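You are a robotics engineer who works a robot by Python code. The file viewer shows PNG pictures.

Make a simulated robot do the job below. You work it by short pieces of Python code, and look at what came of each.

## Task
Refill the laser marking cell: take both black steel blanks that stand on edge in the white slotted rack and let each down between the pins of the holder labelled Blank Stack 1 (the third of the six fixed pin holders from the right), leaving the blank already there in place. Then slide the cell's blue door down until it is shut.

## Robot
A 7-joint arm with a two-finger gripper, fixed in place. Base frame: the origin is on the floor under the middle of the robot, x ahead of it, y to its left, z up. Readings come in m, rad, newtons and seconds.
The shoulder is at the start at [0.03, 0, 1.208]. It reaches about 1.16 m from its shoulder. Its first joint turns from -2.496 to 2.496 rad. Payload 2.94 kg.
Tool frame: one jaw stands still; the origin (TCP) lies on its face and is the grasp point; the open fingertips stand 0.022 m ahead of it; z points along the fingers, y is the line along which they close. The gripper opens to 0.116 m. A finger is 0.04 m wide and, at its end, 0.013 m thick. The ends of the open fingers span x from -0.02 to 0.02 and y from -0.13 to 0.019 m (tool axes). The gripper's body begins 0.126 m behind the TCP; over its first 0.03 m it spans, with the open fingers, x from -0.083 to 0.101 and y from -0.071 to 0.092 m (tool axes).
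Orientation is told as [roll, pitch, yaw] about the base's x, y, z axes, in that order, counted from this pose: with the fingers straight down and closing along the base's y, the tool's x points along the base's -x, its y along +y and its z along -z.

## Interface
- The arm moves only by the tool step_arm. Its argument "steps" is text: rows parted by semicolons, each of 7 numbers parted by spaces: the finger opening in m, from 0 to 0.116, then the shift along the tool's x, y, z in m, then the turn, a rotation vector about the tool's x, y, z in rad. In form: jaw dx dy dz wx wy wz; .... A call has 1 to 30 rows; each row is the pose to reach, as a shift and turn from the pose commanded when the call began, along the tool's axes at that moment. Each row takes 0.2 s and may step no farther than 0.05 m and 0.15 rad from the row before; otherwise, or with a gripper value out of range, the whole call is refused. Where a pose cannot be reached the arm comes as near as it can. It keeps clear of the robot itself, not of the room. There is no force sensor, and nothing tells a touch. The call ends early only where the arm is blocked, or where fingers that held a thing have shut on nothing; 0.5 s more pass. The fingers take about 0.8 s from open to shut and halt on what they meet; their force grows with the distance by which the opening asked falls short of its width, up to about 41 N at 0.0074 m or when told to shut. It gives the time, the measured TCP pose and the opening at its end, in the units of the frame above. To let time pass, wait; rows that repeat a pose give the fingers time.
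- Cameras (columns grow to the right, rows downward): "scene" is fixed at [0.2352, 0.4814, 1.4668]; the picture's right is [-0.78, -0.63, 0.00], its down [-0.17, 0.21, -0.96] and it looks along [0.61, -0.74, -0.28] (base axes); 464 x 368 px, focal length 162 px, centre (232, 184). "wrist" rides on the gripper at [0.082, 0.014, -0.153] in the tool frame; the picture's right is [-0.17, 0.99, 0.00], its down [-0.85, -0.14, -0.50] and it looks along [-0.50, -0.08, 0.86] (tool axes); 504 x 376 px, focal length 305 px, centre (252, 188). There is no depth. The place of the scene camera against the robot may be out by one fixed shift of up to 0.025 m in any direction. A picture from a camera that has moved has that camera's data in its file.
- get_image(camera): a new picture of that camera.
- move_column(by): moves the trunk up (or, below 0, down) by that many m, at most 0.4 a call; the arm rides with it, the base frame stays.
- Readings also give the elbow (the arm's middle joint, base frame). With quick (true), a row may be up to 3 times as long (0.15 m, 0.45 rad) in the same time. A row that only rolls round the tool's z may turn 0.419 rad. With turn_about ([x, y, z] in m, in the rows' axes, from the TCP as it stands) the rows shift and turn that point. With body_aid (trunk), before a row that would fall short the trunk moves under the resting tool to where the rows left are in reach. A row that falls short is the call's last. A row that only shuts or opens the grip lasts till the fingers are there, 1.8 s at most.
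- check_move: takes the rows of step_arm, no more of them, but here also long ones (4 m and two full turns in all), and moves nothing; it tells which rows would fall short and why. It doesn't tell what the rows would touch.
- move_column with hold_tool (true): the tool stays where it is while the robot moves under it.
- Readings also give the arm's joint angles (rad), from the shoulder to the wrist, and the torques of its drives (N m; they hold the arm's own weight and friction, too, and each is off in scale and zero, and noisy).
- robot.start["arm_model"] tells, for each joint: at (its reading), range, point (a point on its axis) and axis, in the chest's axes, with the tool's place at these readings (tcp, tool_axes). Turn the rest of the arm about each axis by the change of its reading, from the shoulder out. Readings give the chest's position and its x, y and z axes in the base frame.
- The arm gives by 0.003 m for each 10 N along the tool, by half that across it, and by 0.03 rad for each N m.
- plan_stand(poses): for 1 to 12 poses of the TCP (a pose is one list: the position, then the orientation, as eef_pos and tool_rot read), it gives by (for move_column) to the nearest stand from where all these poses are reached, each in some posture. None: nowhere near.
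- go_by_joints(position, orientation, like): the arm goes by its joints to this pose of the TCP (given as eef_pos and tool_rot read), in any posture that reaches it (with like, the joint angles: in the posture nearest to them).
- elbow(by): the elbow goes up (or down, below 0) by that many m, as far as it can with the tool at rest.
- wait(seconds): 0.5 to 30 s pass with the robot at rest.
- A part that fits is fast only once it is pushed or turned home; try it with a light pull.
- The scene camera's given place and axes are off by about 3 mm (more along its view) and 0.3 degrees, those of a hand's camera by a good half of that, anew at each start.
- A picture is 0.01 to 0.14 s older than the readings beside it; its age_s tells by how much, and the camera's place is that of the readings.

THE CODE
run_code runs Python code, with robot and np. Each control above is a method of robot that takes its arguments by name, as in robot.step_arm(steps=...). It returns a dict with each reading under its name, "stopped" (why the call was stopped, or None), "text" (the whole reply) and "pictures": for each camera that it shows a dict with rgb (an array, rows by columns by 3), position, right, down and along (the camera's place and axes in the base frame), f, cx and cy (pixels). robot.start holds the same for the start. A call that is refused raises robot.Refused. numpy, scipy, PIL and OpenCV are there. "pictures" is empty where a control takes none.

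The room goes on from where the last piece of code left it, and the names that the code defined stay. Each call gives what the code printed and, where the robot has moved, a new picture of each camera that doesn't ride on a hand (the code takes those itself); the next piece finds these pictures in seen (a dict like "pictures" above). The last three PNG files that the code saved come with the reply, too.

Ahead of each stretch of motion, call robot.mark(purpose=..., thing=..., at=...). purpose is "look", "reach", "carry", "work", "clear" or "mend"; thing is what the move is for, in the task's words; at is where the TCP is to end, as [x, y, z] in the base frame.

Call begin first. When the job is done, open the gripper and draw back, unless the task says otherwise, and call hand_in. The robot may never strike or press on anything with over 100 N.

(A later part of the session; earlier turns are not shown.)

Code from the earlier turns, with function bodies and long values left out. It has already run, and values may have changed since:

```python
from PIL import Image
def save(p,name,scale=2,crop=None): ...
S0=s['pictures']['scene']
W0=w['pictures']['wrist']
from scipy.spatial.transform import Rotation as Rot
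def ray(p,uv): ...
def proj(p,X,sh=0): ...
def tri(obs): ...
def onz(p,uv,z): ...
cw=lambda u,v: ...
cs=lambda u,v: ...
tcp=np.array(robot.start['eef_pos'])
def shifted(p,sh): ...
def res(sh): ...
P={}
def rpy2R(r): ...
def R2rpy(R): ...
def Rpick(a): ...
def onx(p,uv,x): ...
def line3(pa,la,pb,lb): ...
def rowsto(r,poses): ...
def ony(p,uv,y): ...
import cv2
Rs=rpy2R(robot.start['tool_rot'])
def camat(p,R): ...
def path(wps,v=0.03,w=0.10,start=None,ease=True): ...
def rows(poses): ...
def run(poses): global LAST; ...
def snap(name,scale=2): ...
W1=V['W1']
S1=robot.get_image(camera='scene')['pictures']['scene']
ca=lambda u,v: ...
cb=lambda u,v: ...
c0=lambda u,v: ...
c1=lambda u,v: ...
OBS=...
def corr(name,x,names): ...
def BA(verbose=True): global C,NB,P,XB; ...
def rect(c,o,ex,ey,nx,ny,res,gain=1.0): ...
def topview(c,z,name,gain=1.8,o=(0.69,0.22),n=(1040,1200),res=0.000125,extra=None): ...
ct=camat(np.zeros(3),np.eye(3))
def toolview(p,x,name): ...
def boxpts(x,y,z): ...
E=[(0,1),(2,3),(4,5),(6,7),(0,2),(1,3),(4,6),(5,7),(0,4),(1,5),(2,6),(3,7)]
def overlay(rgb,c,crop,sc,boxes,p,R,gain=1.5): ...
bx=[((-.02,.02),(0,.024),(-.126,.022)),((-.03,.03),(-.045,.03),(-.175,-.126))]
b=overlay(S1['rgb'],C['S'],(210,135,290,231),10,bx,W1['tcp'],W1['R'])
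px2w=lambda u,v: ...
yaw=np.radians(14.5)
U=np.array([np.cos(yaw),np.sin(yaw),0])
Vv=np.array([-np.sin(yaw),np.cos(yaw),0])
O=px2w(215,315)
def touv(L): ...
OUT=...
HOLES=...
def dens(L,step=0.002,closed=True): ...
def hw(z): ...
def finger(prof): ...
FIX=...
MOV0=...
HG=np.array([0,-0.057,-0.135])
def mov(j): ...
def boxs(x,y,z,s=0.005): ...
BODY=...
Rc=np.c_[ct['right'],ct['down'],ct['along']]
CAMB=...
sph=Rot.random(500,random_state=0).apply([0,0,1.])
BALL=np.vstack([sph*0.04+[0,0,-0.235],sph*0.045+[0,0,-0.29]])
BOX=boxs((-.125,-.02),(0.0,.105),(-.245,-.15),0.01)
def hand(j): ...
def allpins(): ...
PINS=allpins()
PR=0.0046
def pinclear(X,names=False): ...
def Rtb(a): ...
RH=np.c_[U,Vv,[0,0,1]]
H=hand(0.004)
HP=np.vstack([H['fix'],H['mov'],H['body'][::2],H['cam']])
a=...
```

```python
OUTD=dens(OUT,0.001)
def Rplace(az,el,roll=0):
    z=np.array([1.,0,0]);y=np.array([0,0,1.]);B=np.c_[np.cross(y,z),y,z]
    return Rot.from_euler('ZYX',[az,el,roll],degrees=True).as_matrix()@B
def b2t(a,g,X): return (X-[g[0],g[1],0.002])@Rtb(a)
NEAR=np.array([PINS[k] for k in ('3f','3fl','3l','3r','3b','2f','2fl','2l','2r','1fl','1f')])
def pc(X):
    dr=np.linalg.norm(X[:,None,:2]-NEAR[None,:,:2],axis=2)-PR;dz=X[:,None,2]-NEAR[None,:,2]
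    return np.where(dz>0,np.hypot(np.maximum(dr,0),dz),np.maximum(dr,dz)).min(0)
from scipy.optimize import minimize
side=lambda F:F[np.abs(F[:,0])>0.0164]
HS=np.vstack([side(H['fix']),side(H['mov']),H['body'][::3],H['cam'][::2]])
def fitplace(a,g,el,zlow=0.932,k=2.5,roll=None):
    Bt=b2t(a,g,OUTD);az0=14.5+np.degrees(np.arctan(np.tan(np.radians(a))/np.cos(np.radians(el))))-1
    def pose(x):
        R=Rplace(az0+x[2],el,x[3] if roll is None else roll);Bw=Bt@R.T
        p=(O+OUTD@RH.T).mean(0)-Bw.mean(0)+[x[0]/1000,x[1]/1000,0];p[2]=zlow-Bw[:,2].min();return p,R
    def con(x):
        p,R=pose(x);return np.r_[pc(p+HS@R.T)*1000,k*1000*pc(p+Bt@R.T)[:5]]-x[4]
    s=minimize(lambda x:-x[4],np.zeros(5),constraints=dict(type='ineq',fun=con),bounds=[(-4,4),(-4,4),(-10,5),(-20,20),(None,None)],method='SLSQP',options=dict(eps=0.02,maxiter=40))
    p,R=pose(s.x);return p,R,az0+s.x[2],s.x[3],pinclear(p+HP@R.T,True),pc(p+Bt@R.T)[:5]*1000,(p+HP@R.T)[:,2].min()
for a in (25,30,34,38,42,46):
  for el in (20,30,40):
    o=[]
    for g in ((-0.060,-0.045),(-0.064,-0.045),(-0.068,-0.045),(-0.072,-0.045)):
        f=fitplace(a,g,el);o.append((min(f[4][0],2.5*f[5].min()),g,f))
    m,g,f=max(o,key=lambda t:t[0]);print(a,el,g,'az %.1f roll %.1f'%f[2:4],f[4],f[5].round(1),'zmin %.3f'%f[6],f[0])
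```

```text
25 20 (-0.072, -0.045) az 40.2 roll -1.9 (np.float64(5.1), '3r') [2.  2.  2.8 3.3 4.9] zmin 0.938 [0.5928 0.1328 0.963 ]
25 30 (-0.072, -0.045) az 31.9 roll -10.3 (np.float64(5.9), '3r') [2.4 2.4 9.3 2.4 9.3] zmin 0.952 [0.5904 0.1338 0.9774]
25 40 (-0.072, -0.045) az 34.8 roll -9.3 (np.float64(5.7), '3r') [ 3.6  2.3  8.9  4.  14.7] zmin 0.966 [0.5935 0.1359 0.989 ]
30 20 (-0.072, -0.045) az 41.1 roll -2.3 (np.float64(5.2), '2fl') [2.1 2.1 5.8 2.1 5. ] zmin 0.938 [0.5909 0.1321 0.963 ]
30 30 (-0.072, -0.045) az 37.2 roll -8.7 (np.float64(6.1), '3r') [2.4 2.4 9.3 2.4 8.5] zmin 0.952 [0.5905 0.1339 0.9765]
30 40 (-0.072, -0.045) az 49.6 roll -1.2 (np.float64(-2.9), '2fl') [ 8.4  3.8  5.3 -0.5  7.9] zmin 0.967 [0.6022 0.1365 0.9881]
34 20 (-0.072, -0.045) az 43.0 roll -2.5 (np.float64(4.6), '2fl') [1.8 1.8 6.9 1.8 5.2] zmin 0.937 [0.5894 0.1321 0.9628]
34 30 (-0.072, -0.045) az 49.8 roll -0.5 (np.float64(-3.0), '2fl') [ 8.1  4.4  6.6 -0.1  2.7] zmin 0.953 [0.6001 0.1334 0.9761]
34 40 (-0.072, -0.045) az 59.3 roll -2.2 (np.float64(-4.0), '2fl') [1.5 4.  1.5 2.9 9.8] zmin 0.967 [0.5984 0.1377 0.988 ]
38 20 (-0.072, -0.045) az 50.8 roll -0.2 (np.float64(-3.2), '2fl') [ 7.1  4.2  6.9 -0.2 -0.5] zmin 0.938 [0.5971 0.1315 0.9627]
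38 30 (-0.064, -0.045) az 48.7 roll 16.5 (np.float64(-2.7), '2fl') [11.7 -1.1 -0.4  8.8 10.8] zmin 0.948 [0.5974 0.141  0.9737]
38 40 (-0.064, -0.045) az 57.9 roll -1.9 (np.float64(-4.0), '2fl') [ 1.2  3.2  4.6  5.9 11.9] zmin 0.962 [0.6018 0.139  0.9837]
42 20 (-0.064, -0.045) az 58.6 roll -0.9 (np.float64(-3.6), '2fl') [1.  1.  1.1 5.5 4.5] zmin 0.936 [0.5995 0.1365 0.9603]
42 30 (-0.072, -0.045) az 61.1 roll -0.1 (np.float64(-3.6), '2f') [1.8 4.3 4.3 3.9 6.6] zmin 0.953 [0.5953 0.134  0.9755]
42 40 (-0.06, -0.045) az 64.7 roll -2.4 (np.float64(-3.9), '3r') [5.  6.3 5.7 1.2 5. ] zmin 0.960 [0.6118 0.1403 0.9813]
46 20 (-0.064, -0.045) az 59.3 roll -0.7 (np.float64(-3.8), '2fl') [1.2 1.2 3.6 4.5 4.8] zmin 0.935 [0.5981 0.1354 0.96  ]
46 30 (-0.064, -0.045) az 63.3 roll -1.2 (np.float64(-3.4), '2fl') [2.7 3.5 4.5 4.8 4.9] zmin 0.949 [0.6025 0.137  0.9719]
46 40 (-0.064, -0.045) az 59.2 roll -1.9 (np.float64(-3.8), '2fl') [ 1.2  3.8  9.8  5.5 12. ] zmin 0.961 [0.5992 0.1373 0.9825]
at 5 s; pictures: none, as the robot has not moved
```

```python
print(tri([(C['W1'],cb(860,508)),(C['W0'],c0(917,320)),(C['S'],c1(325,405))]))
print(tri([(C['W1'],cb(820,885)),(C['W0'],c0(905,642)),(C['S'],c1(195,315))]))
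print(tri([(C['W1'],cb(272,590)),(C['W0'],c0(543,372)),(C['S'],c1(510,298))]))
def rackpose(x,y,z,lean=0,yw=0,pit=0):
    return np.array([x,y,z]),Rot.from_euler('ZXY',[yw,lean,pit],degrees=True).as_matrix()@np.c_[[1,0,0],[0,0,-1],[0,1,0]]
def drawblank(c,poses,crop,sc,gain=1.3,th=(0,)):
    im=np.array(Image.fromarray(np.clip(c['rgb']*gain,0,255).astype(np.uint8)).crop(crop).resize(((crop[2]-crop[0])*sc,(crop[3]-crop[1])*sc),Image.BICUBIC))
    for p,R in poses:
      for t in th:
        for L in [OUT]+HOLES:
            uv=((proj(c,p+(L+[0,0,t])@R.T)-crop[:2])*sc).astype(np.int32);cv2.polylines(im,[uv],True,(255,0,0),1)
    return im
bp=[rackpose(0.909,0.160,0.907),rackpose(0.909,0.088,0.907)]
Image.fromarray(np.hstack([drawblank(C['W1'],bp,(305,180,375,245),10),drawblank(C['S'],bp,(150,215,215,280),10)])).save('a.png')
Ho=hand(0.014)
for y in (0.160,0.124,0.088):
  for x in (0.838,0.85,0.865,0.88):
    print(y,x)
    for e in (30,33,36,40,45):
        R=Rpick(e);p=np.array([x,y+0.002,0.952]);print('    ',e,{k:'%.0f %s'%pinclear(p+Ho[k]@R.T,True) for k in ('body','cam','ball')})
```

```text
(array([0.8218, 0.1593, 0.9528]), [array([0.32, 0.57]), array([-0.  ,  0.21]), array([0.21, 0.3 ])])
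(array([0.9052, 0.1602, 0.9473]), [array([0.1 , 1.55]), array([-0.22, -0.69]), array([-0.04,  0.25])])
(array([0.823 , 0.0873, 0.9516]), [array([0.5 , 0.39]), array([-0.14,  0.2 ]), array([0.17, 0.2 ])])
0.16 0.838
     30 {'body': '-3 3b', 'cam': '-3 3b', 'ball': '-4 3l'}
     33 {'body': '-3 3b', 'cam': '-4 3b', 'ball': '-2 3b'}
     36 {'body': '-3 3b', 'cam': '-4 3b', 'ball': '-2 3b'}
     40 {'body': '0 3b', 'cam': '-4 3b', 'ball': '3 3b'}
     45 {'body': '14 3b', 'cam': '-3 3b', 'ball': '18 3b'}
0.16 0.85
     30 {'body': '-3 3b', 'cam': '-4 3b', 'ball': '-3 3b'}
     33 {'body': '0 3b', 'cam': '-3 3b', 'ball': '-1 3b'}
     36 {'body': '5 3b', 'cam': '-3 3b', 'ball': '2 3b'}
     40 {'body': '12 3b', 'cam': '-4 3b', 'ball': '3 3b'}
     45 {'body': '24 3b', 'cam': '-4 3b', 'ball': '21 3b'}
0.16 0.865
     30 {'body': '11 3b', 'cam': '-1 3b', 'ball': '-2 3b'}
     33 {'body': '15 3b', 'cam': '-1 3b', 'ball': '-3 3b'}
     36 {'body': '20 3b', 'cam': '-1 3b', 'ball': '-2 3b'}
     40 {'body': '27 3b', 'cam': '0 3b', 'ball': '7 3b'}
     45 {'body': '38 3b', 'cam': '3 3b', 'ball': '27 3b'}
0.16 0.88
     30 {'body': '26 3b', 'cam': '14 3b', 'ball': '-3 3b'}
     33 {'body': '30 3b', 'cam': '14 3b', 'ball': '0 3b'}
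     36 {'body': '35 3b', 'cam': '14 3b', 'ball': '2 3b'}
     40 {'body': '42 3b', 'cam': '15 3b', 'ball': '15 3b'}
     45 {'body': '53 3b', 'cam': '18 3b', 'ball': '36 3b'}
0.124 0.838
     30 {'body': '-3 2b', 'cam': '14 3b', 'ball': '-0 2l'}
     33 {'body': '-3 2b', 'cam': '14 3b', 'ball': '-3 3r'}
     36 {'body': '-3 2b', 'cam': '14 3b', 'ball': '-0 3r'}
     40 {'body': '0 2b', 'cam': '14 3b', 'ball': '15 3r'}
     45 {'body': '14 2b', 'cam': '14 3b', 'ball': '33 3b'}
0.124 0.85
     30 {'body': '-3 2b', 'cam': '13 3b', 'ball': '-3 3r'}
     33 {'body': '1 2b', 'cam': '13 3b', 'ball': '-0 3r'}
     36 {'body': '5 2b', 'cam': '13 3b', 'ball': '9 3r'}
     40 {'body': '12 2b', 'cam': '13 3b', 'ball': '22 3b'}
     45 {'body': '24 2b', 'cam': '13 3b', 'ball': '36 3b'}
0.124 0.865
     30 {'body': '11 2b', 'cam': '13 3b', 'ball': '-3 3r'}
     33 {'body': '15 2b', 'cam': '13 3b', 'ball': '5 3r'}
     36 {'body': '20 2b', 'cam': '13 3b', 'ball': '15 3b'}
     40 {'body': '27 2b', 'cam': '14 3b', 'ball': '27 3b'}
     45 {'body': '38 2b', 'cam': '15 3b', 'ball': '41 3b'}
0.124 0.88
     30 {'body': '26 2b', 'cam': '22 3b', 'ball': '4 3r'}
     33 {'body': '30 2b', 'cam': '22 3b', 'ball': '10 3r'}
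     36 {'body': '35 2b', 'cam': '22 3b', 'ball': '20 3b'}
     40 {'body': '42 2b', 'cam': '23 3b', 'ball': '32 3b'}
     45 {'body': '53 2b', 'cam': '26 3b', 'ball': '48 3b'}
0.088 0.838
     30 {'body': '-3 2b', 'cam': '8 2b', 'ball': '-3 2b'}
     33 {'body': '-3 2b', 'cam': '8 2b', 'ball': '-2 2b'}
     36 {'body': '-4 2b', 'cam': '8 2b', 'ball': '-2 2b'}
     40 {'body': '-0 2b', 'cam': '9 2b', 'ball': '4 2b'}
     45 {'body': '14 2b', 'cam': '9 2b', 'ball': '18 2b'}
0.088 0.85
     30 {'body': '-4 2b', 'cam': '9 2b', 'ball': '-4 2l'}
     33 {'body': '0 2b', 'cam': '9 2b', 'ball': '-2 2b'}
     36 {'body': '5 2b', 'cam': '9 2b', 'ball': '1 2b'}
     40 {'body': '12 2b', 'cam': '10 2b', 'ball': '4 2b'}
     45 {'body': '24 2b', 'cam': '10 2b', 'ball': '21 2b'}
0.088 0.865
     30 {'body': '11 2b', 'cam': '10 2b', 'ball': '-2 2l'}
     33 {'body': '15 2b', 'cam': '10 2b', 'ball': '-1 2b'}
     36 {'body': '20 2b', 'cam': '11 2b', 'ball': '-2 2b'}
     40 {'body': '27 2b', 'cam': '12 2b', 'ball': '9 2b'}
     45 {'body': '38 2b', 'cam': '15 2b', 'ball': '28 2b'}
0.088 0.88
     30 {'body': '26 2b', 'cam': '18 2b', 'ball': '-2 2b'}
     33 {'body': '30 2b', 'cam': '19 2b', 'ball': '-2 2b'}
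     36 {'body': '35 2b', 'cam': '20 2b', 'ball': '1 2b'}
     40 {'body': '42 2b', 'cam': '22 2b', 'ball': '16 2b'}
     45 {'body': '53 2b', 'cam': '24 2b', 'ball': '36 2b'}
at 5 s; pictures: a.png
```

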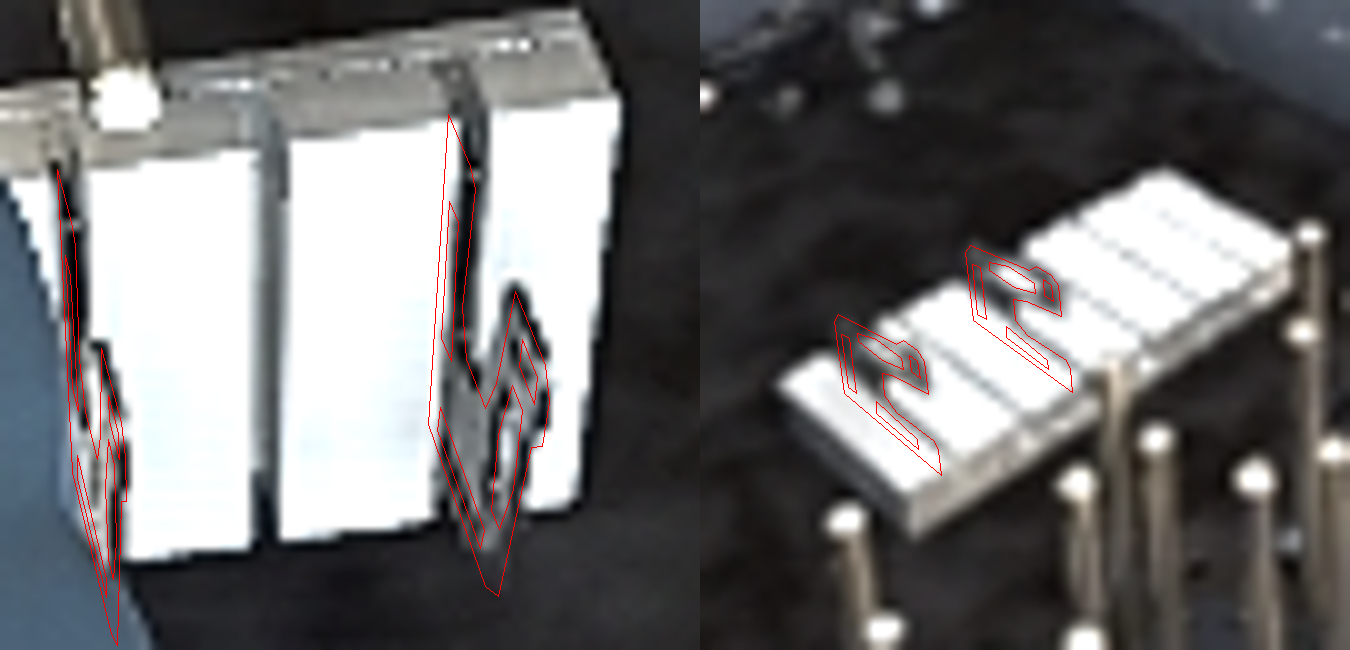

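```python
def sdpoly(poly,pts):
    a=poly;b=np.roll(poly,-1,0);d=b-a
    t=np.clip(((pts[:,None]-a)*d).sum(2)/(d*d).sum(1),0,1);dist=np.linalg.norm(pts[:,None]-a-t[...,None]*d,axis=2).min(1)
    y=pts[:,1:2];x=pts[:,:1]
    ins=(((a[:,1]>y)!=(b[:,1]>y))&(x<a[:,0]+(y-a[:,1])*d[:,0]/(d[:,1]+1e-15))).sum(1)%2==1
    return np.where(ins,-dist,dist)
def fit2(a,g,el,k=2.5,rl=12,zlow=0.932):
    Bt=b2t(a,g,OUT);az0=14.5+a-3
    def pose(x):
        R=Rplace(az0+x[2],el,x[3]);Bw=Bt@R.T
        p=(O+OUT@RH.T).mean(0)-Bw.mean(0)+[x[0]/1000,x[1]/1000,0];p[2]=zlow-Bw[:,2].min();return p,R
    FS=np.vstack([side(H['fix']),side(H['mov'])])
    def con(x):
        p,R=pose(x);X=p+FS@R.T;X=X[X[:,2]<1.066,:2]
        hull=X[cv2.convexHull((X*1000).astype(np.float32),returnPoints=False)[:,0]]
        return np.r_[(sdpoly(hull,NEAR[:,:2])-PR)*1000,k*1000*(sdpoly((p+Bt@R.T)[:,:2],NEAR[:5,:2])-PR)]-x[4]
    s=minimize(lambda x:-x[4],np.zeros(5),constraints=dict(type='ineq',fun=con),bounds=[(-5,5),(-5,5),(-12,8),(-rl,rl),(None,None)],method='SLSQP',options=dict(eps=0.01,maxiter=80))
    p,R=pose(s.x);return p,R,az0+s.x[2],s.x[3],pinclear(p+HP@R.T,True),1000*(sdpoly((p+Bt@R.T)[:,:2],NEAR[:5,:2])-PR),(p+HP@R.T)[:,2].min()
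for a in (30,34,37,40,43,46):
  for el in (18,25,35):
    o=[]
    for gu in (-0.060,-0.063,-0.066,-0.069,-0.072,-0.075):
        g=(gu,-0.047);f=fit2(a,g,el);o.append((min(f[4][0],2.5*f[5].min()),g,f))
    m,g,f=max(o,key=lambda t:t[0]);print(a,el,g,'az %.1f roll %.1f'%f[2:4],'%.1f %s'%f[4],f[5].round(1),'zmin %.3f'%f[6],f[0])
```

```text
30 18 (-0.075, -0.047) az 41.2 roll -1.0 5.1 2fl [2.  2.  5.5 2.  4.6] zmin 0.932 [0.5882 0.1294 0.9613]
30 25 (-0.075, -0.047) az 35.4 roll -12.0 6.6 2fl [2.4 2.4 9.4 2.4 5.5] zmin 0.946 [0.5869 0.1317 0.9718]
30 35 (-0.075, -0.047) az 35.4 roll -10.8 6.9 3f [ 2.7  2.7 11.2  2.7 11.2] zmin 0.961 [0.5882 0.133  0.9848]
34 18 (-0.075, -0.047) az 43.5 roll -1.0 4.5 2fl [1.7 1.7 6.5 1.7 4.9] zmin 0.932 [0.5868 0.1295 0.9612]
34 25 (-0.075, -0.047) az 37.6 roll -12.0 6.1 2fl [ 2.2  2.2 10.3  2.2  5.4] zmin 0.944 [0.5853 0.1319 0.9706]
34 35 (-0.075, -0.047) az 38.0 roll -10.1 6.5 3f [ 2.5  2.5 12.   2.5 10.9] zmin 0.960 [0.5868 0.1332 0.9839]
37 18 (-0.075, -0.047) az 45.1 roll -1.3 4.3 2fl [1.5 1.5 7.2 1.5 5.1] zmin 0.931 [0.5856 0.1296 0.961 ]
37 25 (-0.075, -0.047) az 39.3 roll -12.0 5.8 2fl [ 2.1  2.1 10.9  2.1  5.4] zmin 0.943 [0.5841 0.1321 0.9696]
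37 35 (-0.075, -0.047) az 40.1 roll -9.3 6.0 3f [ 2.4  2.4 12.6  2.4 10.8] zmin 0.959 [0.5857 0.1334 0.9832]
40 18 (-0.075, -0.047) az 41.6 roll -12.0 4.6 2fl [ 2.   1.6 10.3  1.6  3.3] zmin 0.925 [0.5823 0.1312 0.9585]
40 25 (-0.075, -0.047) az 41.0 roll -12.0 5.2 3f [ 2.1  1.9 11.5  1.9  5.1] zmin 0.942 [0.583  0.1323 0.9685]
40 35 (-0.075, -0.047) az 41.8 roll -9.1 5.6 3f [ 2.7  2.2 13.2  2.2 10. ] zmin 0.959 [0.585  0.1337 0.9823]
43 18 (-0.075, -0.047) az 48.8 roll -1.0 3.1 2fl [1.4 1.2 8.4 1.2 5.4] zmin 0.931 [0.5835 0.1298 0.9605]
43 25 (-0.075, -0.047) az 42.6 roll -12.0 4.7 3f [ 2.7  1.6 12.   1.6  4.1] zmin 0.941 [0.5826 0.1327 0.9673]
43 35 (-0.075, -0.047) az 43.3 roll -9.1 5.0 3f [ 3.2  2.  13.8  2.   9.1] zmin 0.958 [0.5845 0.1341 0.9813]
46 18 (-0.075, -0.047) az 50.5 roll -1.0 2.3 2fl [2.  0.8 9.  0.8 4.7] zmin 0.930 [0.5831 0.1302 0.9601]
46 25 (-0.075, -0.047) az 45.5 roll -9.6 3.7 2fl [ 3.1  1.2 12.   1.2  3.9] zmin 0.941 [0.5825 0.1326 0.9669]
46 35 (-0.075, -0.047) az 45.5 roll -7.8 4.8 2fl [ 3.7  1.7 14.1  1.7  8.7] zmin 0.957 [0.5841 0.1343 0.9805]
at 5 s; pictures: none, as the robot has not moved
```

```python
for yw in range(-16,9,2):
    R=Rot.from_euler('z',yw,degrees=True).as_matrix()@RH;Bw=OUT@R.T;p0=(O+OUT@RH.T).mean(0)-Bw.mean(0)
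    con=lambda x:1000*(sdpoly((p0+Bw)[:,:2]+x[:2]/1000,NEAR[:5,:2])-PR)-x[2]
    s=minimize(lambda x:-x[2],np.zeros(3),constraints=dict(type='ineq',fun=con),bounds=[(-6,6),(-6,6),(None,None)],method='SLSQP',options=dict(eps=0.01));print(yw,s.x.round(1),(con(s.x)+s.x[2]).round(1))
FS=np.vstack([side(H['fix']),side(H['mov'])])
def fit3(a,g,el,yw,k=2.5,rl=12,zlow=0.932):
    Bt=b2t(a,g,OUT)
    def pose(x):
        R=Rplace(0,el,x[2]);Rb=R@Rtb(a).T
        q=Rot.from_matrix(Rb).as_quat();tw=np.degrees(2*np.arctan2(q[2],q[3]));tw=(tw+180)%360-180
        az=14.5+yw-tw;R=Rplace(az,el,x[2]);Bw=Bt@R.T
        p=(O+OUT@RH.T).mean(0)-Bw.mean(0)+[x[0]/1000,x[1]/1000,0];p[2]=zlow-Bw[:,2].min();return p,R,az
    def con(x):
        p,R,_=pose(x);X=p+FS@R.T;X=X[X[:,2]<1.066,:2]
        hull=X[cv2.convexHull((X*1000).astype(np.float32),returnPoints=False)[:,0]]
        return np.r_[(sdpoly(hull,NEAR[:,:2])-PR)*1000,k*1000*(sdpoly((p+Bt@R.T)[:,:2],NEAR[:5,:2])-PR)]-x[3]
    s=minimize(lambda x:-x[3],np.zeros(4),constraints=dict(type='ineq',fun=con),bounds=[(-5,5),(-5,5),(-rl,rl),(None,None)],method='SLSQP',options=dict(eps=0.01,maxiter=80))
    p,R,az=pose(s.x);return p,R,az,s.x[2],pinclear(p+HP@R.T,True),1000*(sdpoly((p+Bt@R.T)[:,:2],NEAR[:5,:2])-PR),(p+HP@R.T)[:,2].min()
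for a in (30,35,40,44):
  for yw in (0,-4,-8):
    o=[]
    for gu in (-0.063,-0.066,-0.069,-0.072,-0.075,-0.078):
        g=(gu,-0.047);f=fit3(a,g,22,yw);o.append((min(f[4][0],2.5*f[5].min()),g,f))
    m,g,f=max(o,key=lambda t:t[0]);print(a,yw,g,'az %.1f roll %.1f'%f[2:4],'%.1f %s'%f[4],f[5].round(1),'zmin %.3f'%f[6],f[0])
```

```text
-16 [-6.  -4.1 -1.3] [ 4.1 -1.3 10.  -1.3  0.6]
-14 [-6.  -3.9 -0.6] [ 3.  -0.6  9.3 -0.6  1.7]
-12 [-6.  -3.7 -0. ] [ 2.  -0.   8.6 -0.   2.8]
-10 [-6.  -3.5  0.6] [0.9 0.6 7.9 0.6 3.8]
-8 [-4.6 -3.   1. ] [1.  1.  6.9 1.  3.2]
-6 [-3.1 -2.4  1.4] [1.4 1.4 5.9 1.4 2.5]
-4 [-1.8 -1.7  1.7] [1.7 1.7 4.9 1.7 1.8]
-2 [-1.2 -0.8  1.7] [1.7 1.7 3.5 2.4 1.7]
0 [-0.8  0.2  1.6] [1.6 1.6 2.  3.2 1.6]
2 [ 0.2 -1.2  1.5] [1.5 3.9 2.9 1.5 1.5]
4 [ 0.8 -1.   1.3] [1.3 4.6 2.2 1.3 1.3]
6 [ 1.3 -0.7  1.1] [1.1 5.2 1.4 1.1 1.1]
8 [ 1.8 -0.6  0.7] [0.7 5.9 0.7 0.7 0.8]
30 0 (-0.078, -0.047) az 44.3 roll -1.2 4.2 2fl [1.6 1.6 3.4 3.7 6.1] zmin 0.944 [0.5868 0.13   0.968 ]
30 -4 (-0.078, -0.047) az 39.1 roll -7.0 6.3 2fl [2.3 2.3 7.1 2.3 4.8] zmin 0.943 [0.5854 0.1302 0.9681]
30 -8 (-0.078, -0.047) az 34.2 roll -12.0 5.4 3f [2.  2.  9.6 2.  5.1] zmin 0.942 [0.5822 0.1311 0.9683]
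35 0 (-0.078, -0.047) az 49.3 roll -1.2 1.8 2fl [0.7 0.7 2.6 5.1 6.9] zmin 0.944 [0.5852 0.131  0.9678]
35 -4 (-0.078, -0.047) az 45.3 roll -1.2 4.9 2fl [1.8 1.8 6.4 2.2 6. ] zmin 0.944 [0.5847 0.1297 0.9678]
35 -8 (-0.078, -0.047) az 39.2 roll -12.0 5.7 3f [2.2 2.2 9.6 2.2 4. ] zmin 0.940 [0.5824 0.1313 0.9666]
40 0 (-0.078, -0.047) az 54.3 roll -1.2 -0.1 2fl [-0.1 -0.1  1.7  6.5  8. ] zmin 0.943 [0.5833 0.1318 0.9673]
40 -4 (-0.078, -0.047) az 50.3 roll -1.2 2.6 2fl [1.  1.  5.6 3.6 7. ] zmin 0.943 [0.5831 0.1306 0.9673]
40 -8 (-0.078, -0.047) az 45.3 roll -6.4 5.1 2fl [1.8 1.8 9.2 1.8 5.1] zmin 0.941 [0.5818 0.1306 0.9661]
44 0 (-0.078, -0.047) az 58.3 roll -1.2 -2.4 2fl [ 0.8 -1.2  0.7  7.8  7.3] zmin 0.943 [0.5831 0.1331 0.9667]
44 -4 (-0.078, -0.047) az 54.3 roll -1.2 0.6 2fl [0.9 0.2 4.9 4.7 7.3] zmin 0.943 [0.5821 0.1316 0.9667]
44 -8 (-0.078, -0.047) az 50.3 roll -1.2 4.0 2fl [1.5 1.5 8.8 1.5 6.4] zmin 0.943 [0.5813 0.1302 0.9667]
at 5 s; pictures: none, as the robot has not moved
```

```python
seq=[(0.03,np.array([0.72,0.06,1.12]),Rpick(55)),(0.02,np.array([0.85,0.092,1.0]),Rpick(46)),(0.02,np.array([0.875,0.09,0.954]),Rpick(46)),(0.02,np.array([0.915,0.125,0.954]),Rpick(46)),(0.02,np.array([0.87,0.125,0.954]),Rpick(35)),(0.02,np.array([0.85,0.125,1.12]),Rpick(35)),(0.02,np.array([0.585,0.13,1.13]),Rplace(45,22)),(0.02,np.array([0.585,0.13,0.965]),Rplace(45,22))]
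print(robot.check_move(steps=rows(seq))['text'])
def pathclear(pp,extra=None):
    o=[]
    for j,p,R in pp:
        X=np.vstack(list(hand(max(j,0.002)).values())+([extra] if extra is not None else []));o.append(pinclear(p+X@R.T,True))
    return ['%.0f%s'%(a,'/'+b) for a,b in o]
pp=path([(0.03,(0.63,0.04,1.16),Rpick(67)),(0.02,(0.745,0.06,1.09),Rpick(55))])
print(pathclear(pp))
robot.mark(purpose='reach',thing='first black steel blank in the white slotted rack',at=[0.875,0.089,0.954])
run(pp);W2=snap('W2');S2=robot.get_image(camera='scene')['pictures']['scene'];save(S2,'s.png',3)
```

```text
every row is in reach
['102/1f', '96/1f', '87/1fl', '80/1l', '72/1l', '64/2b', '51/2b', '48/2b', '56/2b', '61/2b', '63/2b']
t 7.2 pos [0.7454, 0.0605, 1.093] err [0.0004 0.0005 0.003 ] roterr [-0.0016  0.0009  0.0009] w 0.02 
 q [-0.03, 0.291, -0.098, 0.403, 0.003, 0.014, 0.215] tau [-0.54, -21.64, 0.79, -5.49, -0.07, -0.54, -0.08] elbow [0.4343, 0.0578, 1.5211] chest [0.003, 0.0008, 1.2916]
at 7 s; pictures: scene, W2.png, s.png
```

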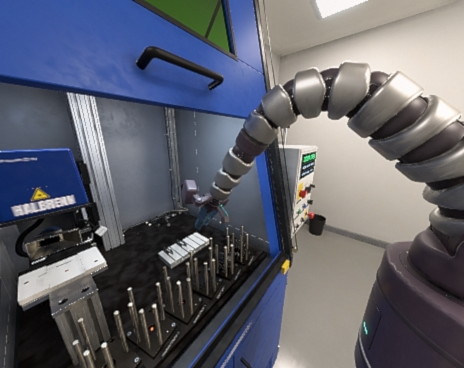

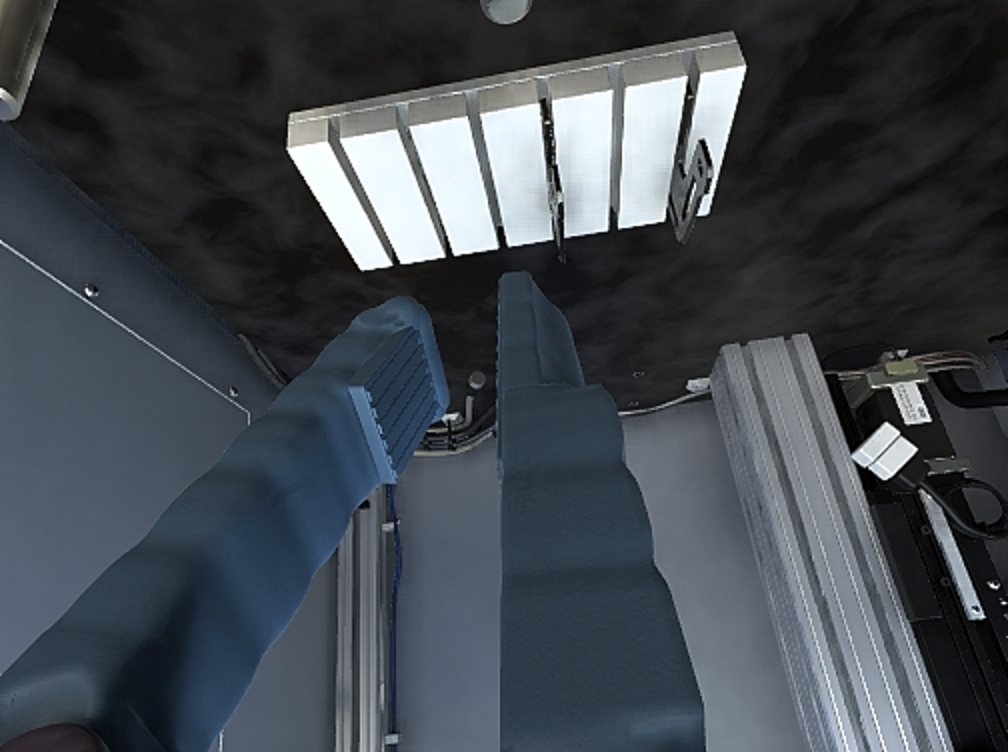

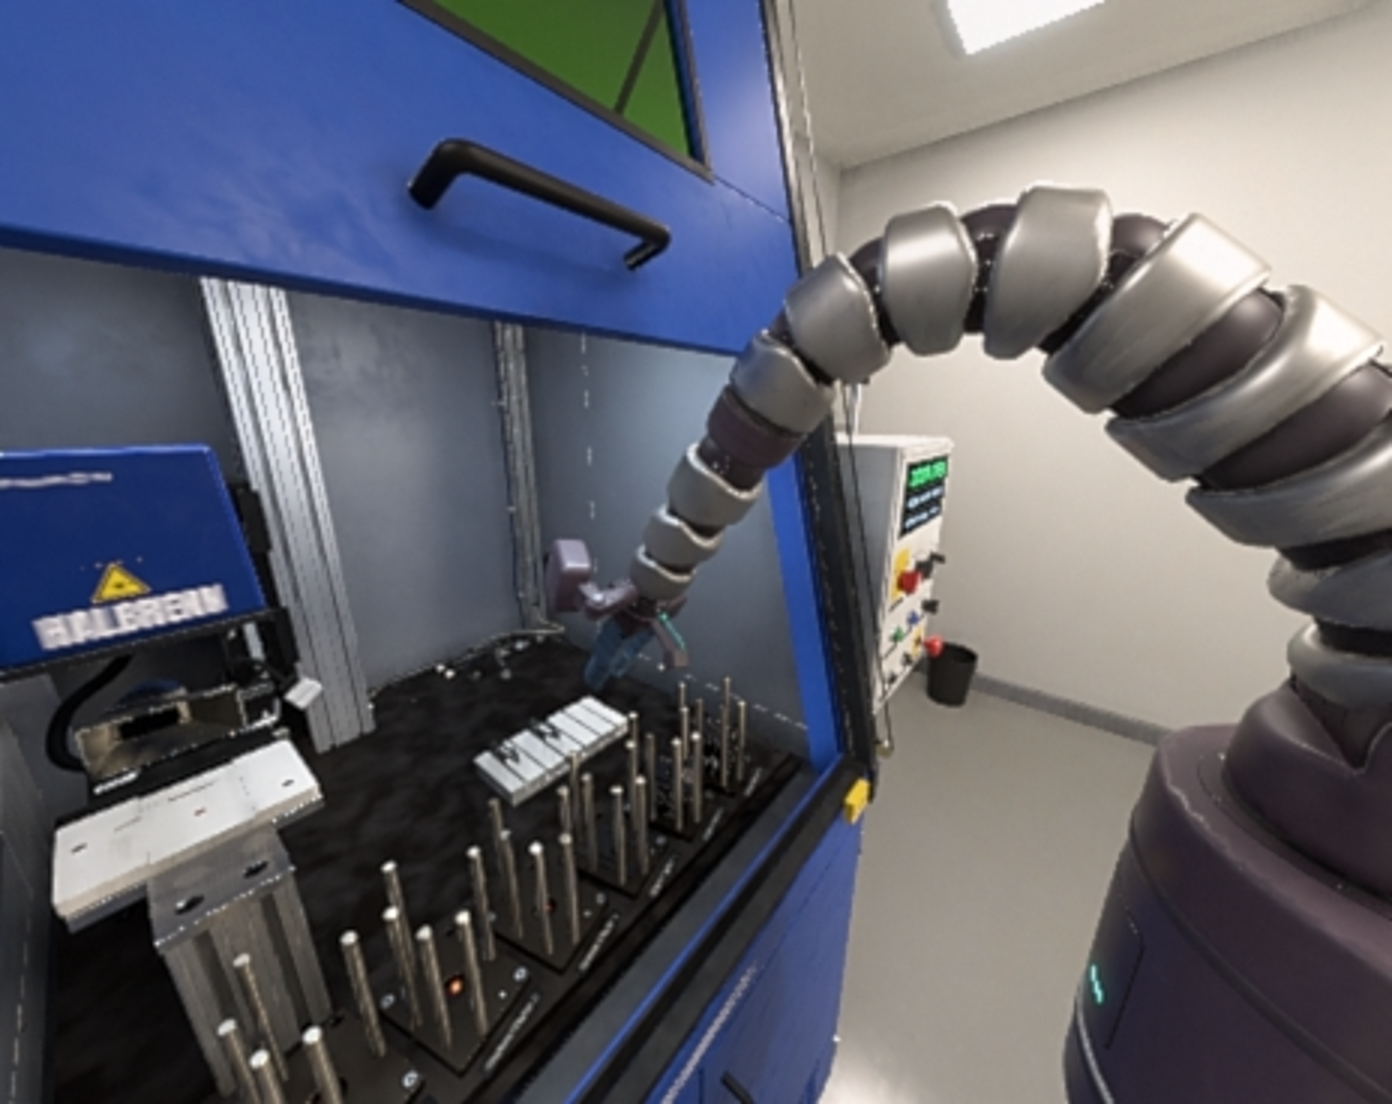

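```python
save(W2,'a.png',9,(235,8,385,138));save(W2,'b.png',9,(135,25,265,145))
```

```text
at 7 s; pictures: a.png, b.png
```

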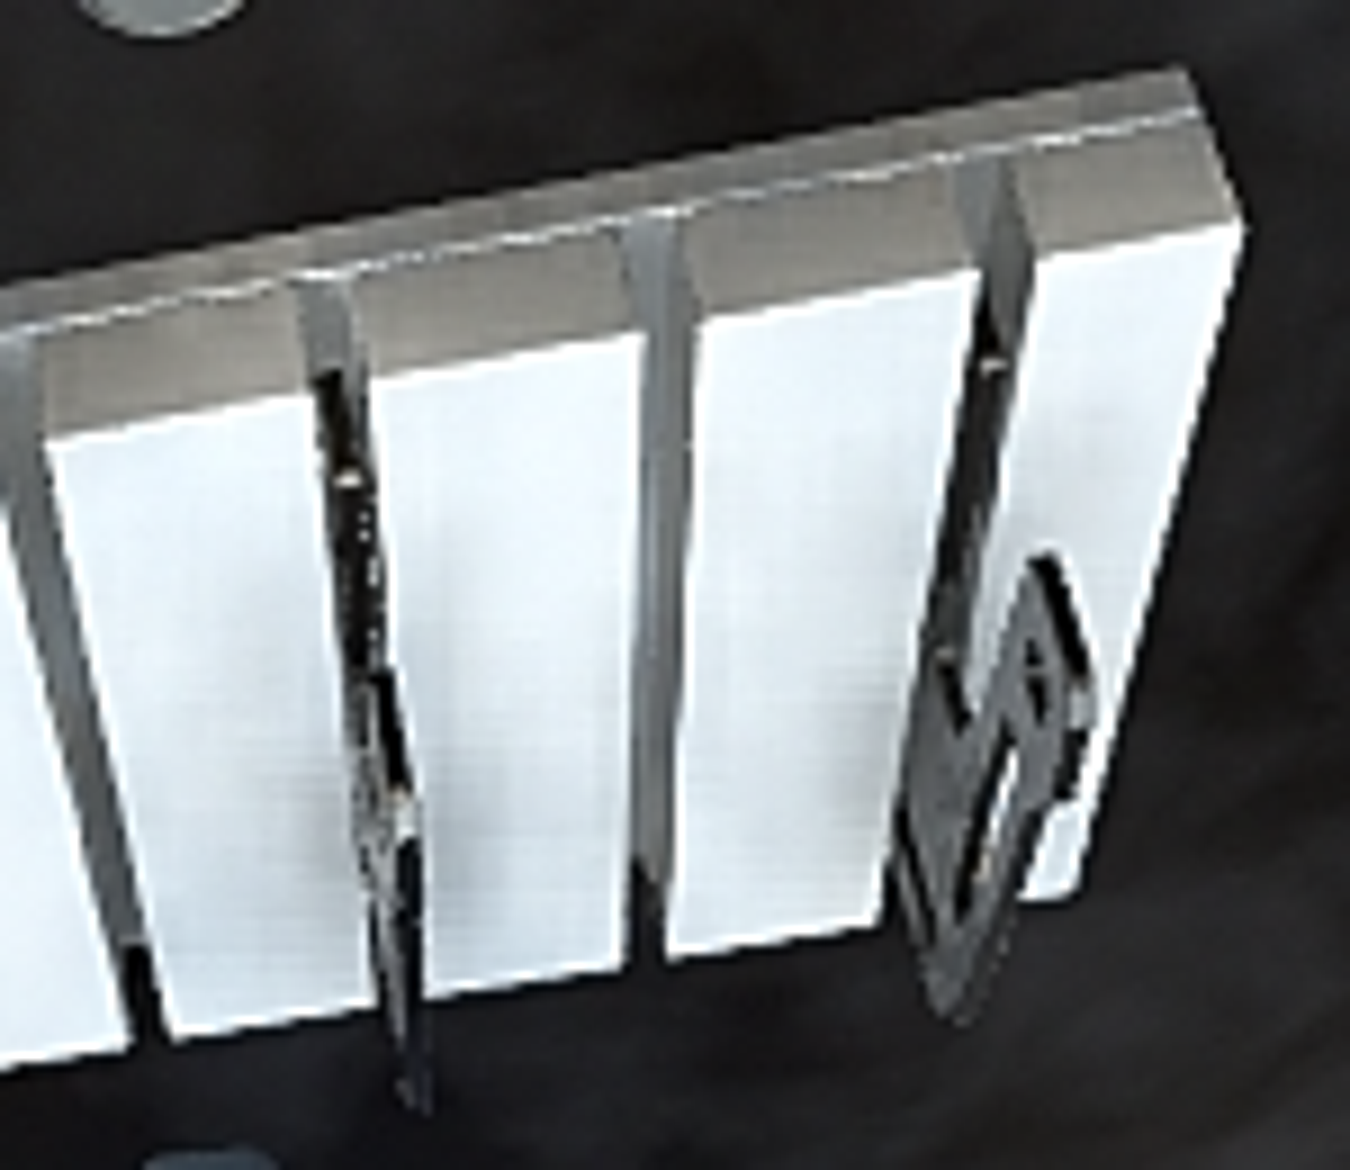

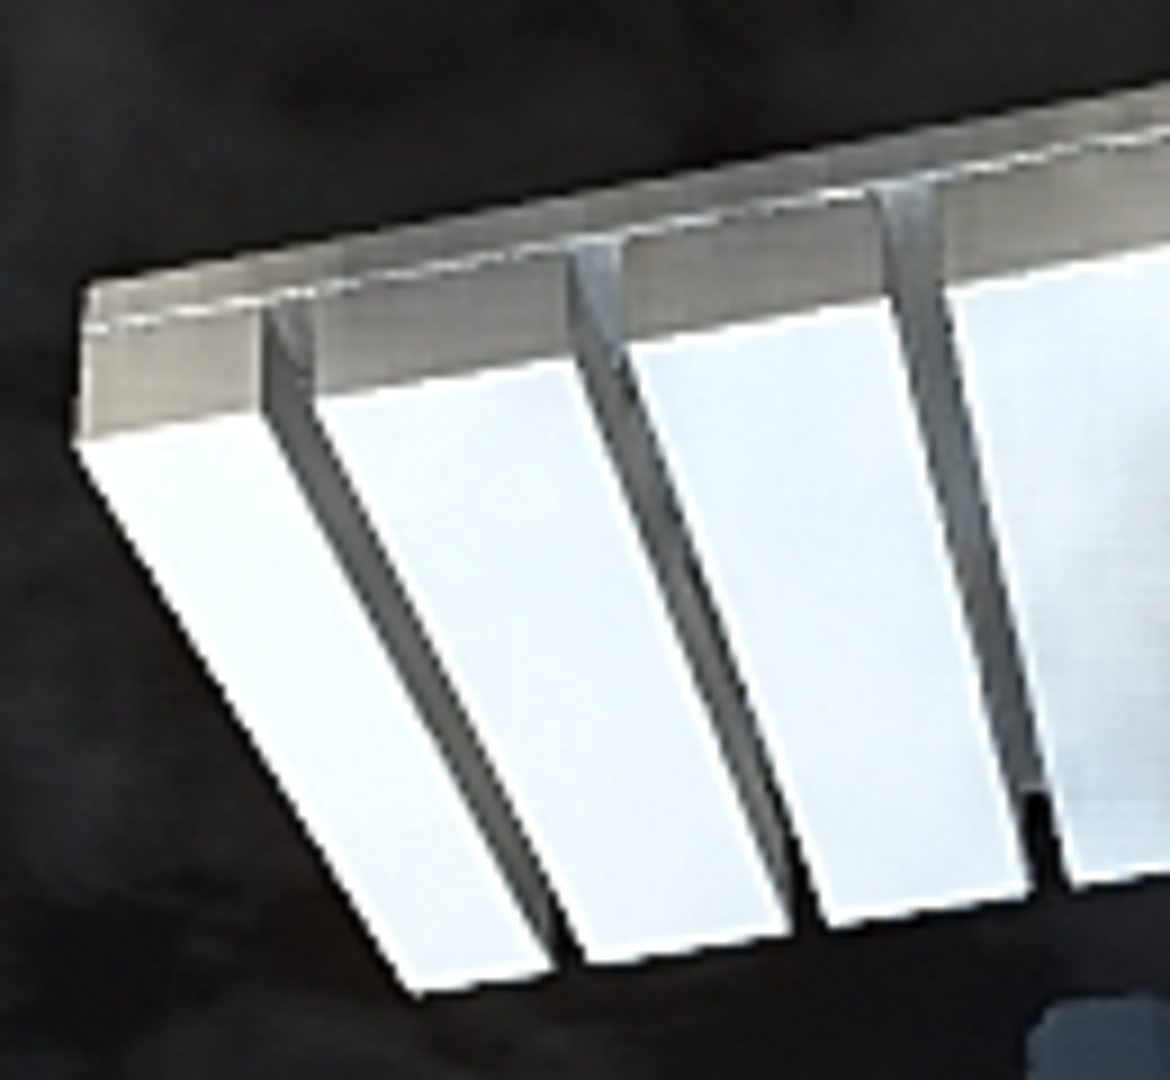

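```python
c2=lambda u,v:np.array([235+u/9,8+v/9]); c2b=lambda u,v:np.array([135+u/9,25+v/9])
OBS+=[('rk_fl','W2',c2(1245,221)),('rk_bl','W2',c2(1075,893)),
('rk_f1','W2',c2(1008,263)),('rk_f2','W2',c2(672,327)),('rk_f3','W2',c2(342,388)),('rk_b2','W2',c2(645,962)),('rk_fr','W2',c2b(74,443)),('rk_br','W2',c2b(415,995)),('rk_b4','W2',c2(152,1043)),('rk_f4','W2',c2b(917,293)),('rk_b5','W2',c2b(811,929)),('rk_f5','W2',c2b(602,351)),
('rk_f1','W1',cb(805,275)),('rk_f2','W1',cb(520,316)),('rk_f3','W1',cb(238,354)),('rk_b2','W1',cb(510,871)),
('rk_f1','W0',c0(868,181)),('rk_f2','W0',c0(690,206)),('rk_f3','W0',c0(503,231)),('rk_f4','W0',c0(320,257)),('rk_f5','W0',c0(140,283)),('rk_b2','W0',c0(686,633)),('rk_b4','W0',c0(345,677)),
('rk_br','S',c1(652,92)),('b1','W2',c2(1041,555)),('b1','W1',cb(860,508)),('b1','W0',c0(917,320)),('b1','S',c1(325,405)),('b2','W2',c2(378,673)),('b2','W1',cb(272,590)),('b2','W0',c0(543,372)),('b2','S',c1(510,298)),('2b','W2',np.array([506/2,0.3]))]
BA()
zt=P['rk_fl'][2];xf=P['rk_f2'][0]
for uv in [(645,332),(699,321),(624,966),(667,959),(314,394),(370,382),(376,1004),(424,997),(980,268),(1036,258)]: print(uv,onz(C['W2'],c2(*uv),zt))
print('floor',onx(C['W2'],c2(650,214),xf),'bottom',onx(C['W2'],c2(645,165),xf))
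```

```text
rms 0.3430529276274434 mount [ 0.0003 -0.0004 -0.001  -0.0009 -0.0058  0.001 ] scene [-0.0131 -0.0099 -0.0032 -0.0027  0.002   0.0043]
{'W0': array([ 0.0003, -0.    ,  0.0001,  0.0002, -0.0008, -0.0002]), 'W1': array([-0.0003,  0.0002, -0.0001,  0.0007, -0.0006,  0.0002]), 'W2': array([-0.    , -0.0002, -0.0001, -0.0004,  0.0003, -0.0005])}
2b [0.6614 0.0743 1.0617] [0.0019 0.0019 0.002 ]
2f [0.5637 0.0542 1.0617] [0.0017 0.002  0.002 ]
2fl [0.5749 0.0795 1.0617] [0.0018 0.002  0.002 ]
2l [0.6135 0.0897 1.0617] [0.0018 0.002  0.002 ]
3b [0.6609 0.1764 1.0617] [0.002 0.002 0.002]
3f [0.5634 0.1559 1.0618] [0.0018 0.002  0.002 ]
3fl [0.5748 0.1809 1.0617] [0.0018 0.002  0.002 ]
3l [0.6133 0.1913 1.0617] [0.0019 0.002  0.002 ]
3r [0.6173 0.1192 1.0617] [0.0018 0.002  0.002 ]
4b [0.6609 0.2779 1.0617] [0.0021 0.0022 0.002 ]
4f [0.5635 0.2576 1.0617] [0.0019 0.0022 0.002 ]
4fl [0.5747 0.2826 1.0618] [0.002  0.0022 0.002 ]
4l [0.6126 0.2925 1.0617] [0.002  0.0022 0.002 ]
4r [0.6165 0.2204 1.0617] [0.0019 0.0021 0.002 ]
b1 [0.8221 0.1601 0.9516] [0.0036 0.0024 0.0035]
b2 [0.8234 0.0879 0.951 ] [0.004  0.0021 0.0039]
d3 [0.5734 0.1298 0.9307] [0.0087 0.006  0.0211]
d4 [0.5714 0.2293 0.9351] [0.0043 0.0053 0.0099]
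rk_b2 [0.9206 0.1249 0.9228] [0.0032 0.0023 0.0027]
rk_b4 [0.9209 0.0522 0.9228] [0.0032 0.0023 0.0027]
rk_bl [0.9208 0.1868 0.9228] [0.0031 0.0023 0.0027]
rk_br [ 0.9216 -0.0458  0.9228] [0.0035 0.0026 0.0027]
rk_f1 [0.8089 0.1608 0.9228] [0.0025 0.0022 0.0027]
rk_f2 [0.8093 0.1248 0.9228] [0.0025 0.0022 0.0027]
rk_f3 [0.8094 0.0885 0.9228] [0.0025 0.0021 0.0027]
rk_f4 [0.8095 0.052  0.9228] [0.0025 0.0022 0.0027]
rk_f5 [0.8097 0.0159 0.9228] [0.0025 0.0022 0.0027]
rk_fl [0.809  0.1861 0.9228] [0.0025 0.0023 0.0027]
s3 [0.5773 0.1085 0.9281] [0.002  0.0021 0.0025]
s3b [0.6536 0.2005 0.9281] [0.0022 0.0022 0.0025]
s4 [0.5773 0.2103 0.9281] [0.002  0.0022 0.0025]
  big rk_br S [-0.5402  0.9121]
(645, 332) [0.8093 0.1219 0.9228]
(699, 321) [0.8092 0.1277 0.9228]
(624, 966) [0.9207 0.122  0.9228]
(667, 959) [0.9207 0.1283 0.9228]
(314, 394) [0.8096 0.0854 0.9228]
(370, 382) [0.8094 0.0916 0.9228]
(376, 1004) [0.9202 0.0856 0.9228]
(424, 997) [0.9204 0.0927 0.9228]
(980, 268) [0.8088 0.158  0.9228]
(1036, 258) [0.8089 0.164  0.9228]
floor [0.8093 0.1254 0.905 ] bottom [0.8093 0.1262 0.8972]
at 7 s; pictures: none, as the robot has not moved
```

```python
def sideview(c,y,xb,zb,x0=0.80,gain=1.3):
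    res=0.0001;im=rect(c,[x0,y,0.98],[1,0,0],[0,0,-1],1250,820,res,gain).copy()
    for L in [OUT]+HOLES:
        cv2.polylines(im,[np.c_[(xb+L[:,0]-x0)/res,(0.98-zb+L[:,1])/res].astype(np.int32)],True,(255,0,0),1)
    return im
Image.fromarray(sideview(C['W2'],0.1593,0.907,0.905)).save('a.png')
Image.fromarray(drawblank(C['W2'],[rackpose(0.907,0.1595,0.905),rackpose(0.907,0.087,0.905)],(255,30,375,138),10,1.0,(0,0.003))).save('b.png')
```

```text
at 7 s; pictures: a.png, b.png
```

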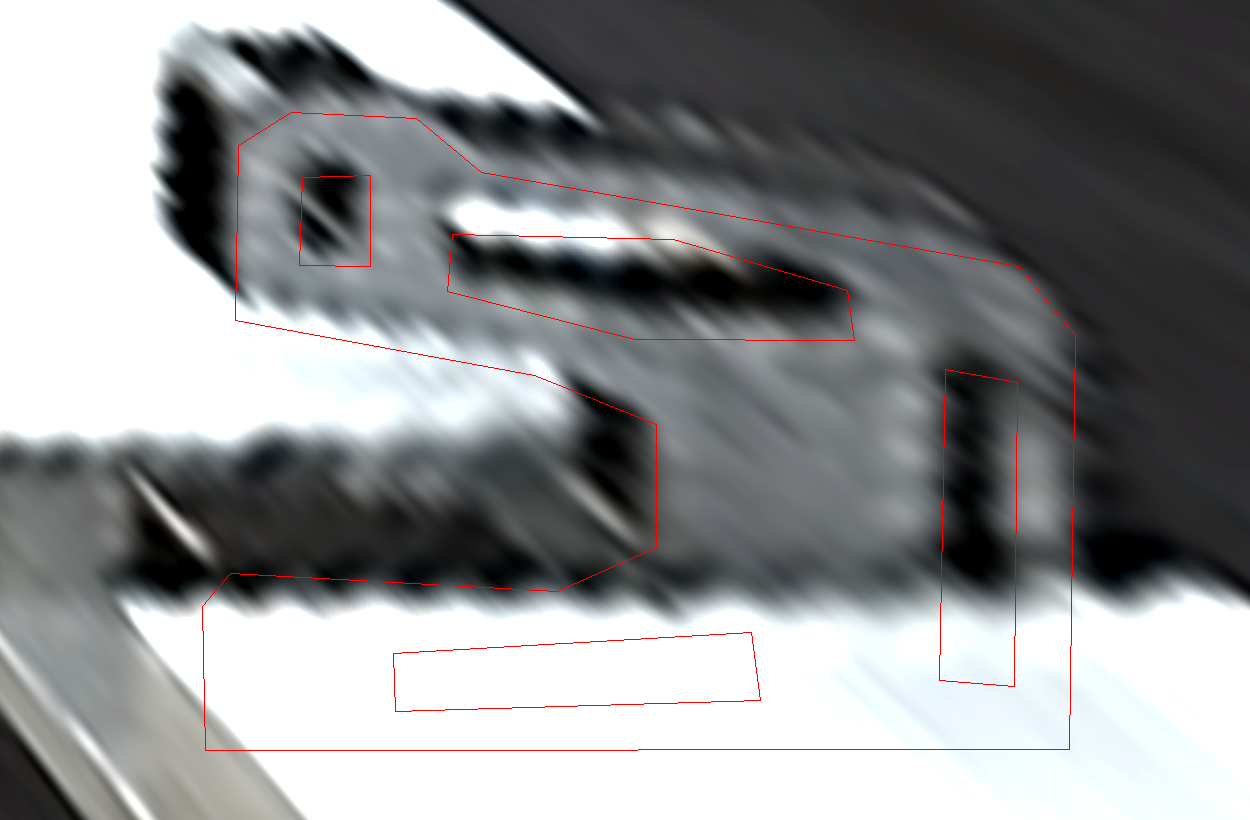

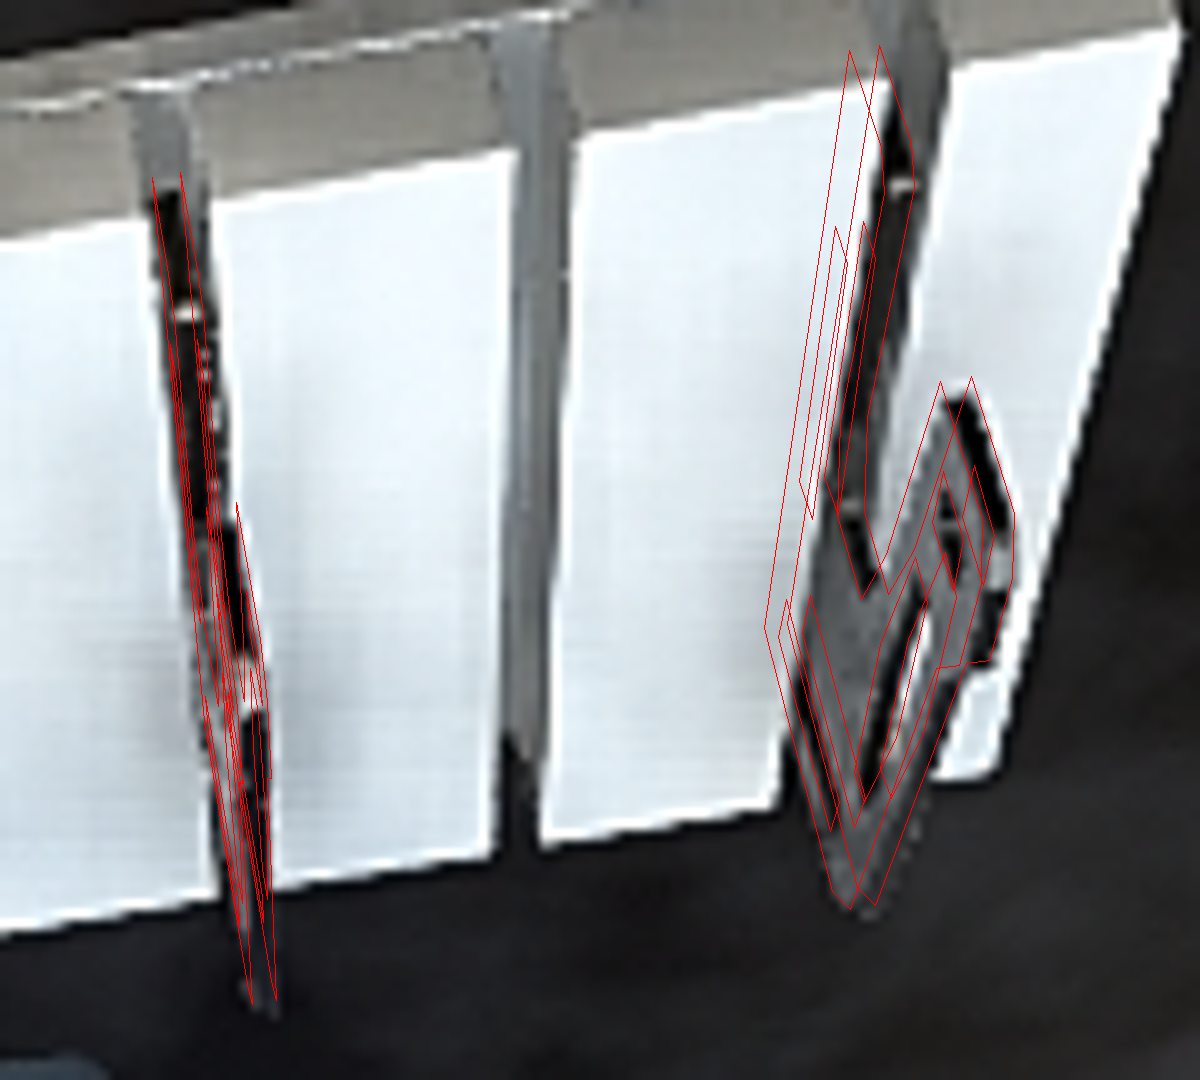

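```python
PINS=allpins();NEAR=np.array([PINS[k] for k in ('3f','3fl','3l','3r','3b','2f','2fl','2l','2r','1fl','1f')]);O=O+[0,0.0005,0]
def b2t(a,g,X): return (X-[g[0],g[1],0.0015])@Rtb(a)
for gu in (-0.072,-0.075,-0.078,-0.081):
  for yw in (-4,-6):
    f=fit3(35,(gu,-0.049),22,yw);print(gu,yw,'az %.1f roll %.1f'%f[2:4],'%.1f %s'%f[4],f[5].round(1),'zmin %.3f'%f[6],f[0])
pp=path([(0.018,(0.80,0.091,1.048),Rpick(51)),(0.016,(0.842,0.094,1.0),Rpick(48))],v=0.025)
print(pathclear(pp))
robot.mark(purpose='reach',thing='first black steel blank in the white slotted rack',at=[0.85,0.09,0.956])
run(pp);W3=snap('W3')
```

```text
-0.072 -4 az 45.3 roll -1.2 1.6 2fl [1.  0.6 5.3 3.8 8. ] zmin 0.942 [0.5884 0.1299 0.966 ]
-0.072 -6 az 43.3 roll -1.2 3.4 2fl [1.2 1.2 7.3 2.2 7.7] zmin 0.942 [0.5879 0.129  0.966 ]
-0.075 -4 az 45.3 roll -1.2 3.2 2fl [1.1 1.1 5.8 3.2 7.5] zmin 0.943 [0.5862 0.1291 0.9669]
-0.075 -6 az 43.3 roll -1.2 4.2 2fl [1.6 1.6 7.7 1.7 6.9] zmin 0.943 [0.5859 0.1284 0.9669]
-0.078 -4 az 45.3 roll -1.2 4.0 2fl [1.5 1.5 6.2 2.7 6.8] zmin 0.944 [0.5842 0.1284 0.9678]
-0.078 -6 az 42.7 roll -4.2 5.3 2fl [1.8 1.8 8.  1.8 5.9] zmin 0.943 [0.5834 0.1285 0.9675]
-0.081 -4 az 45.3 roll -1.2 4.8 2fl [1.9 1.9 6.6 2.1 6.1] zmin 0.944 [0.5821 0.1277 0.9687]
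-0.081 -6 az 42.1 roll -7.2 5.8 2fl [2.1 2.1 8.3 2.1 5. ] zmin 0.942 [0.5808 0.1286 0.968 ]
['66/2b', '69/2b', '59/2l', '44/2l', '31/2b', '16/2b', '15/2b', '15/2b']
t 9.2 pos [0.8416, 0.0932, 1.001] err [-0.0004 -0.0008  0.001 ] roterr [ 0.0015  0.002  -0.0007] w 0.017 
 q [0.534, 0.471, -0.506, 0.178, -0.625, 0.119, 1.044] tau [0.11, -17.85, 1.42, -5.7, -0.59, -0.38, 0.05] elbow [0.4689, 0.035, 1.3641] chest [0.0033, 0.0005, 1.2916]
at 9 s; pictures: scene, W3.png
```

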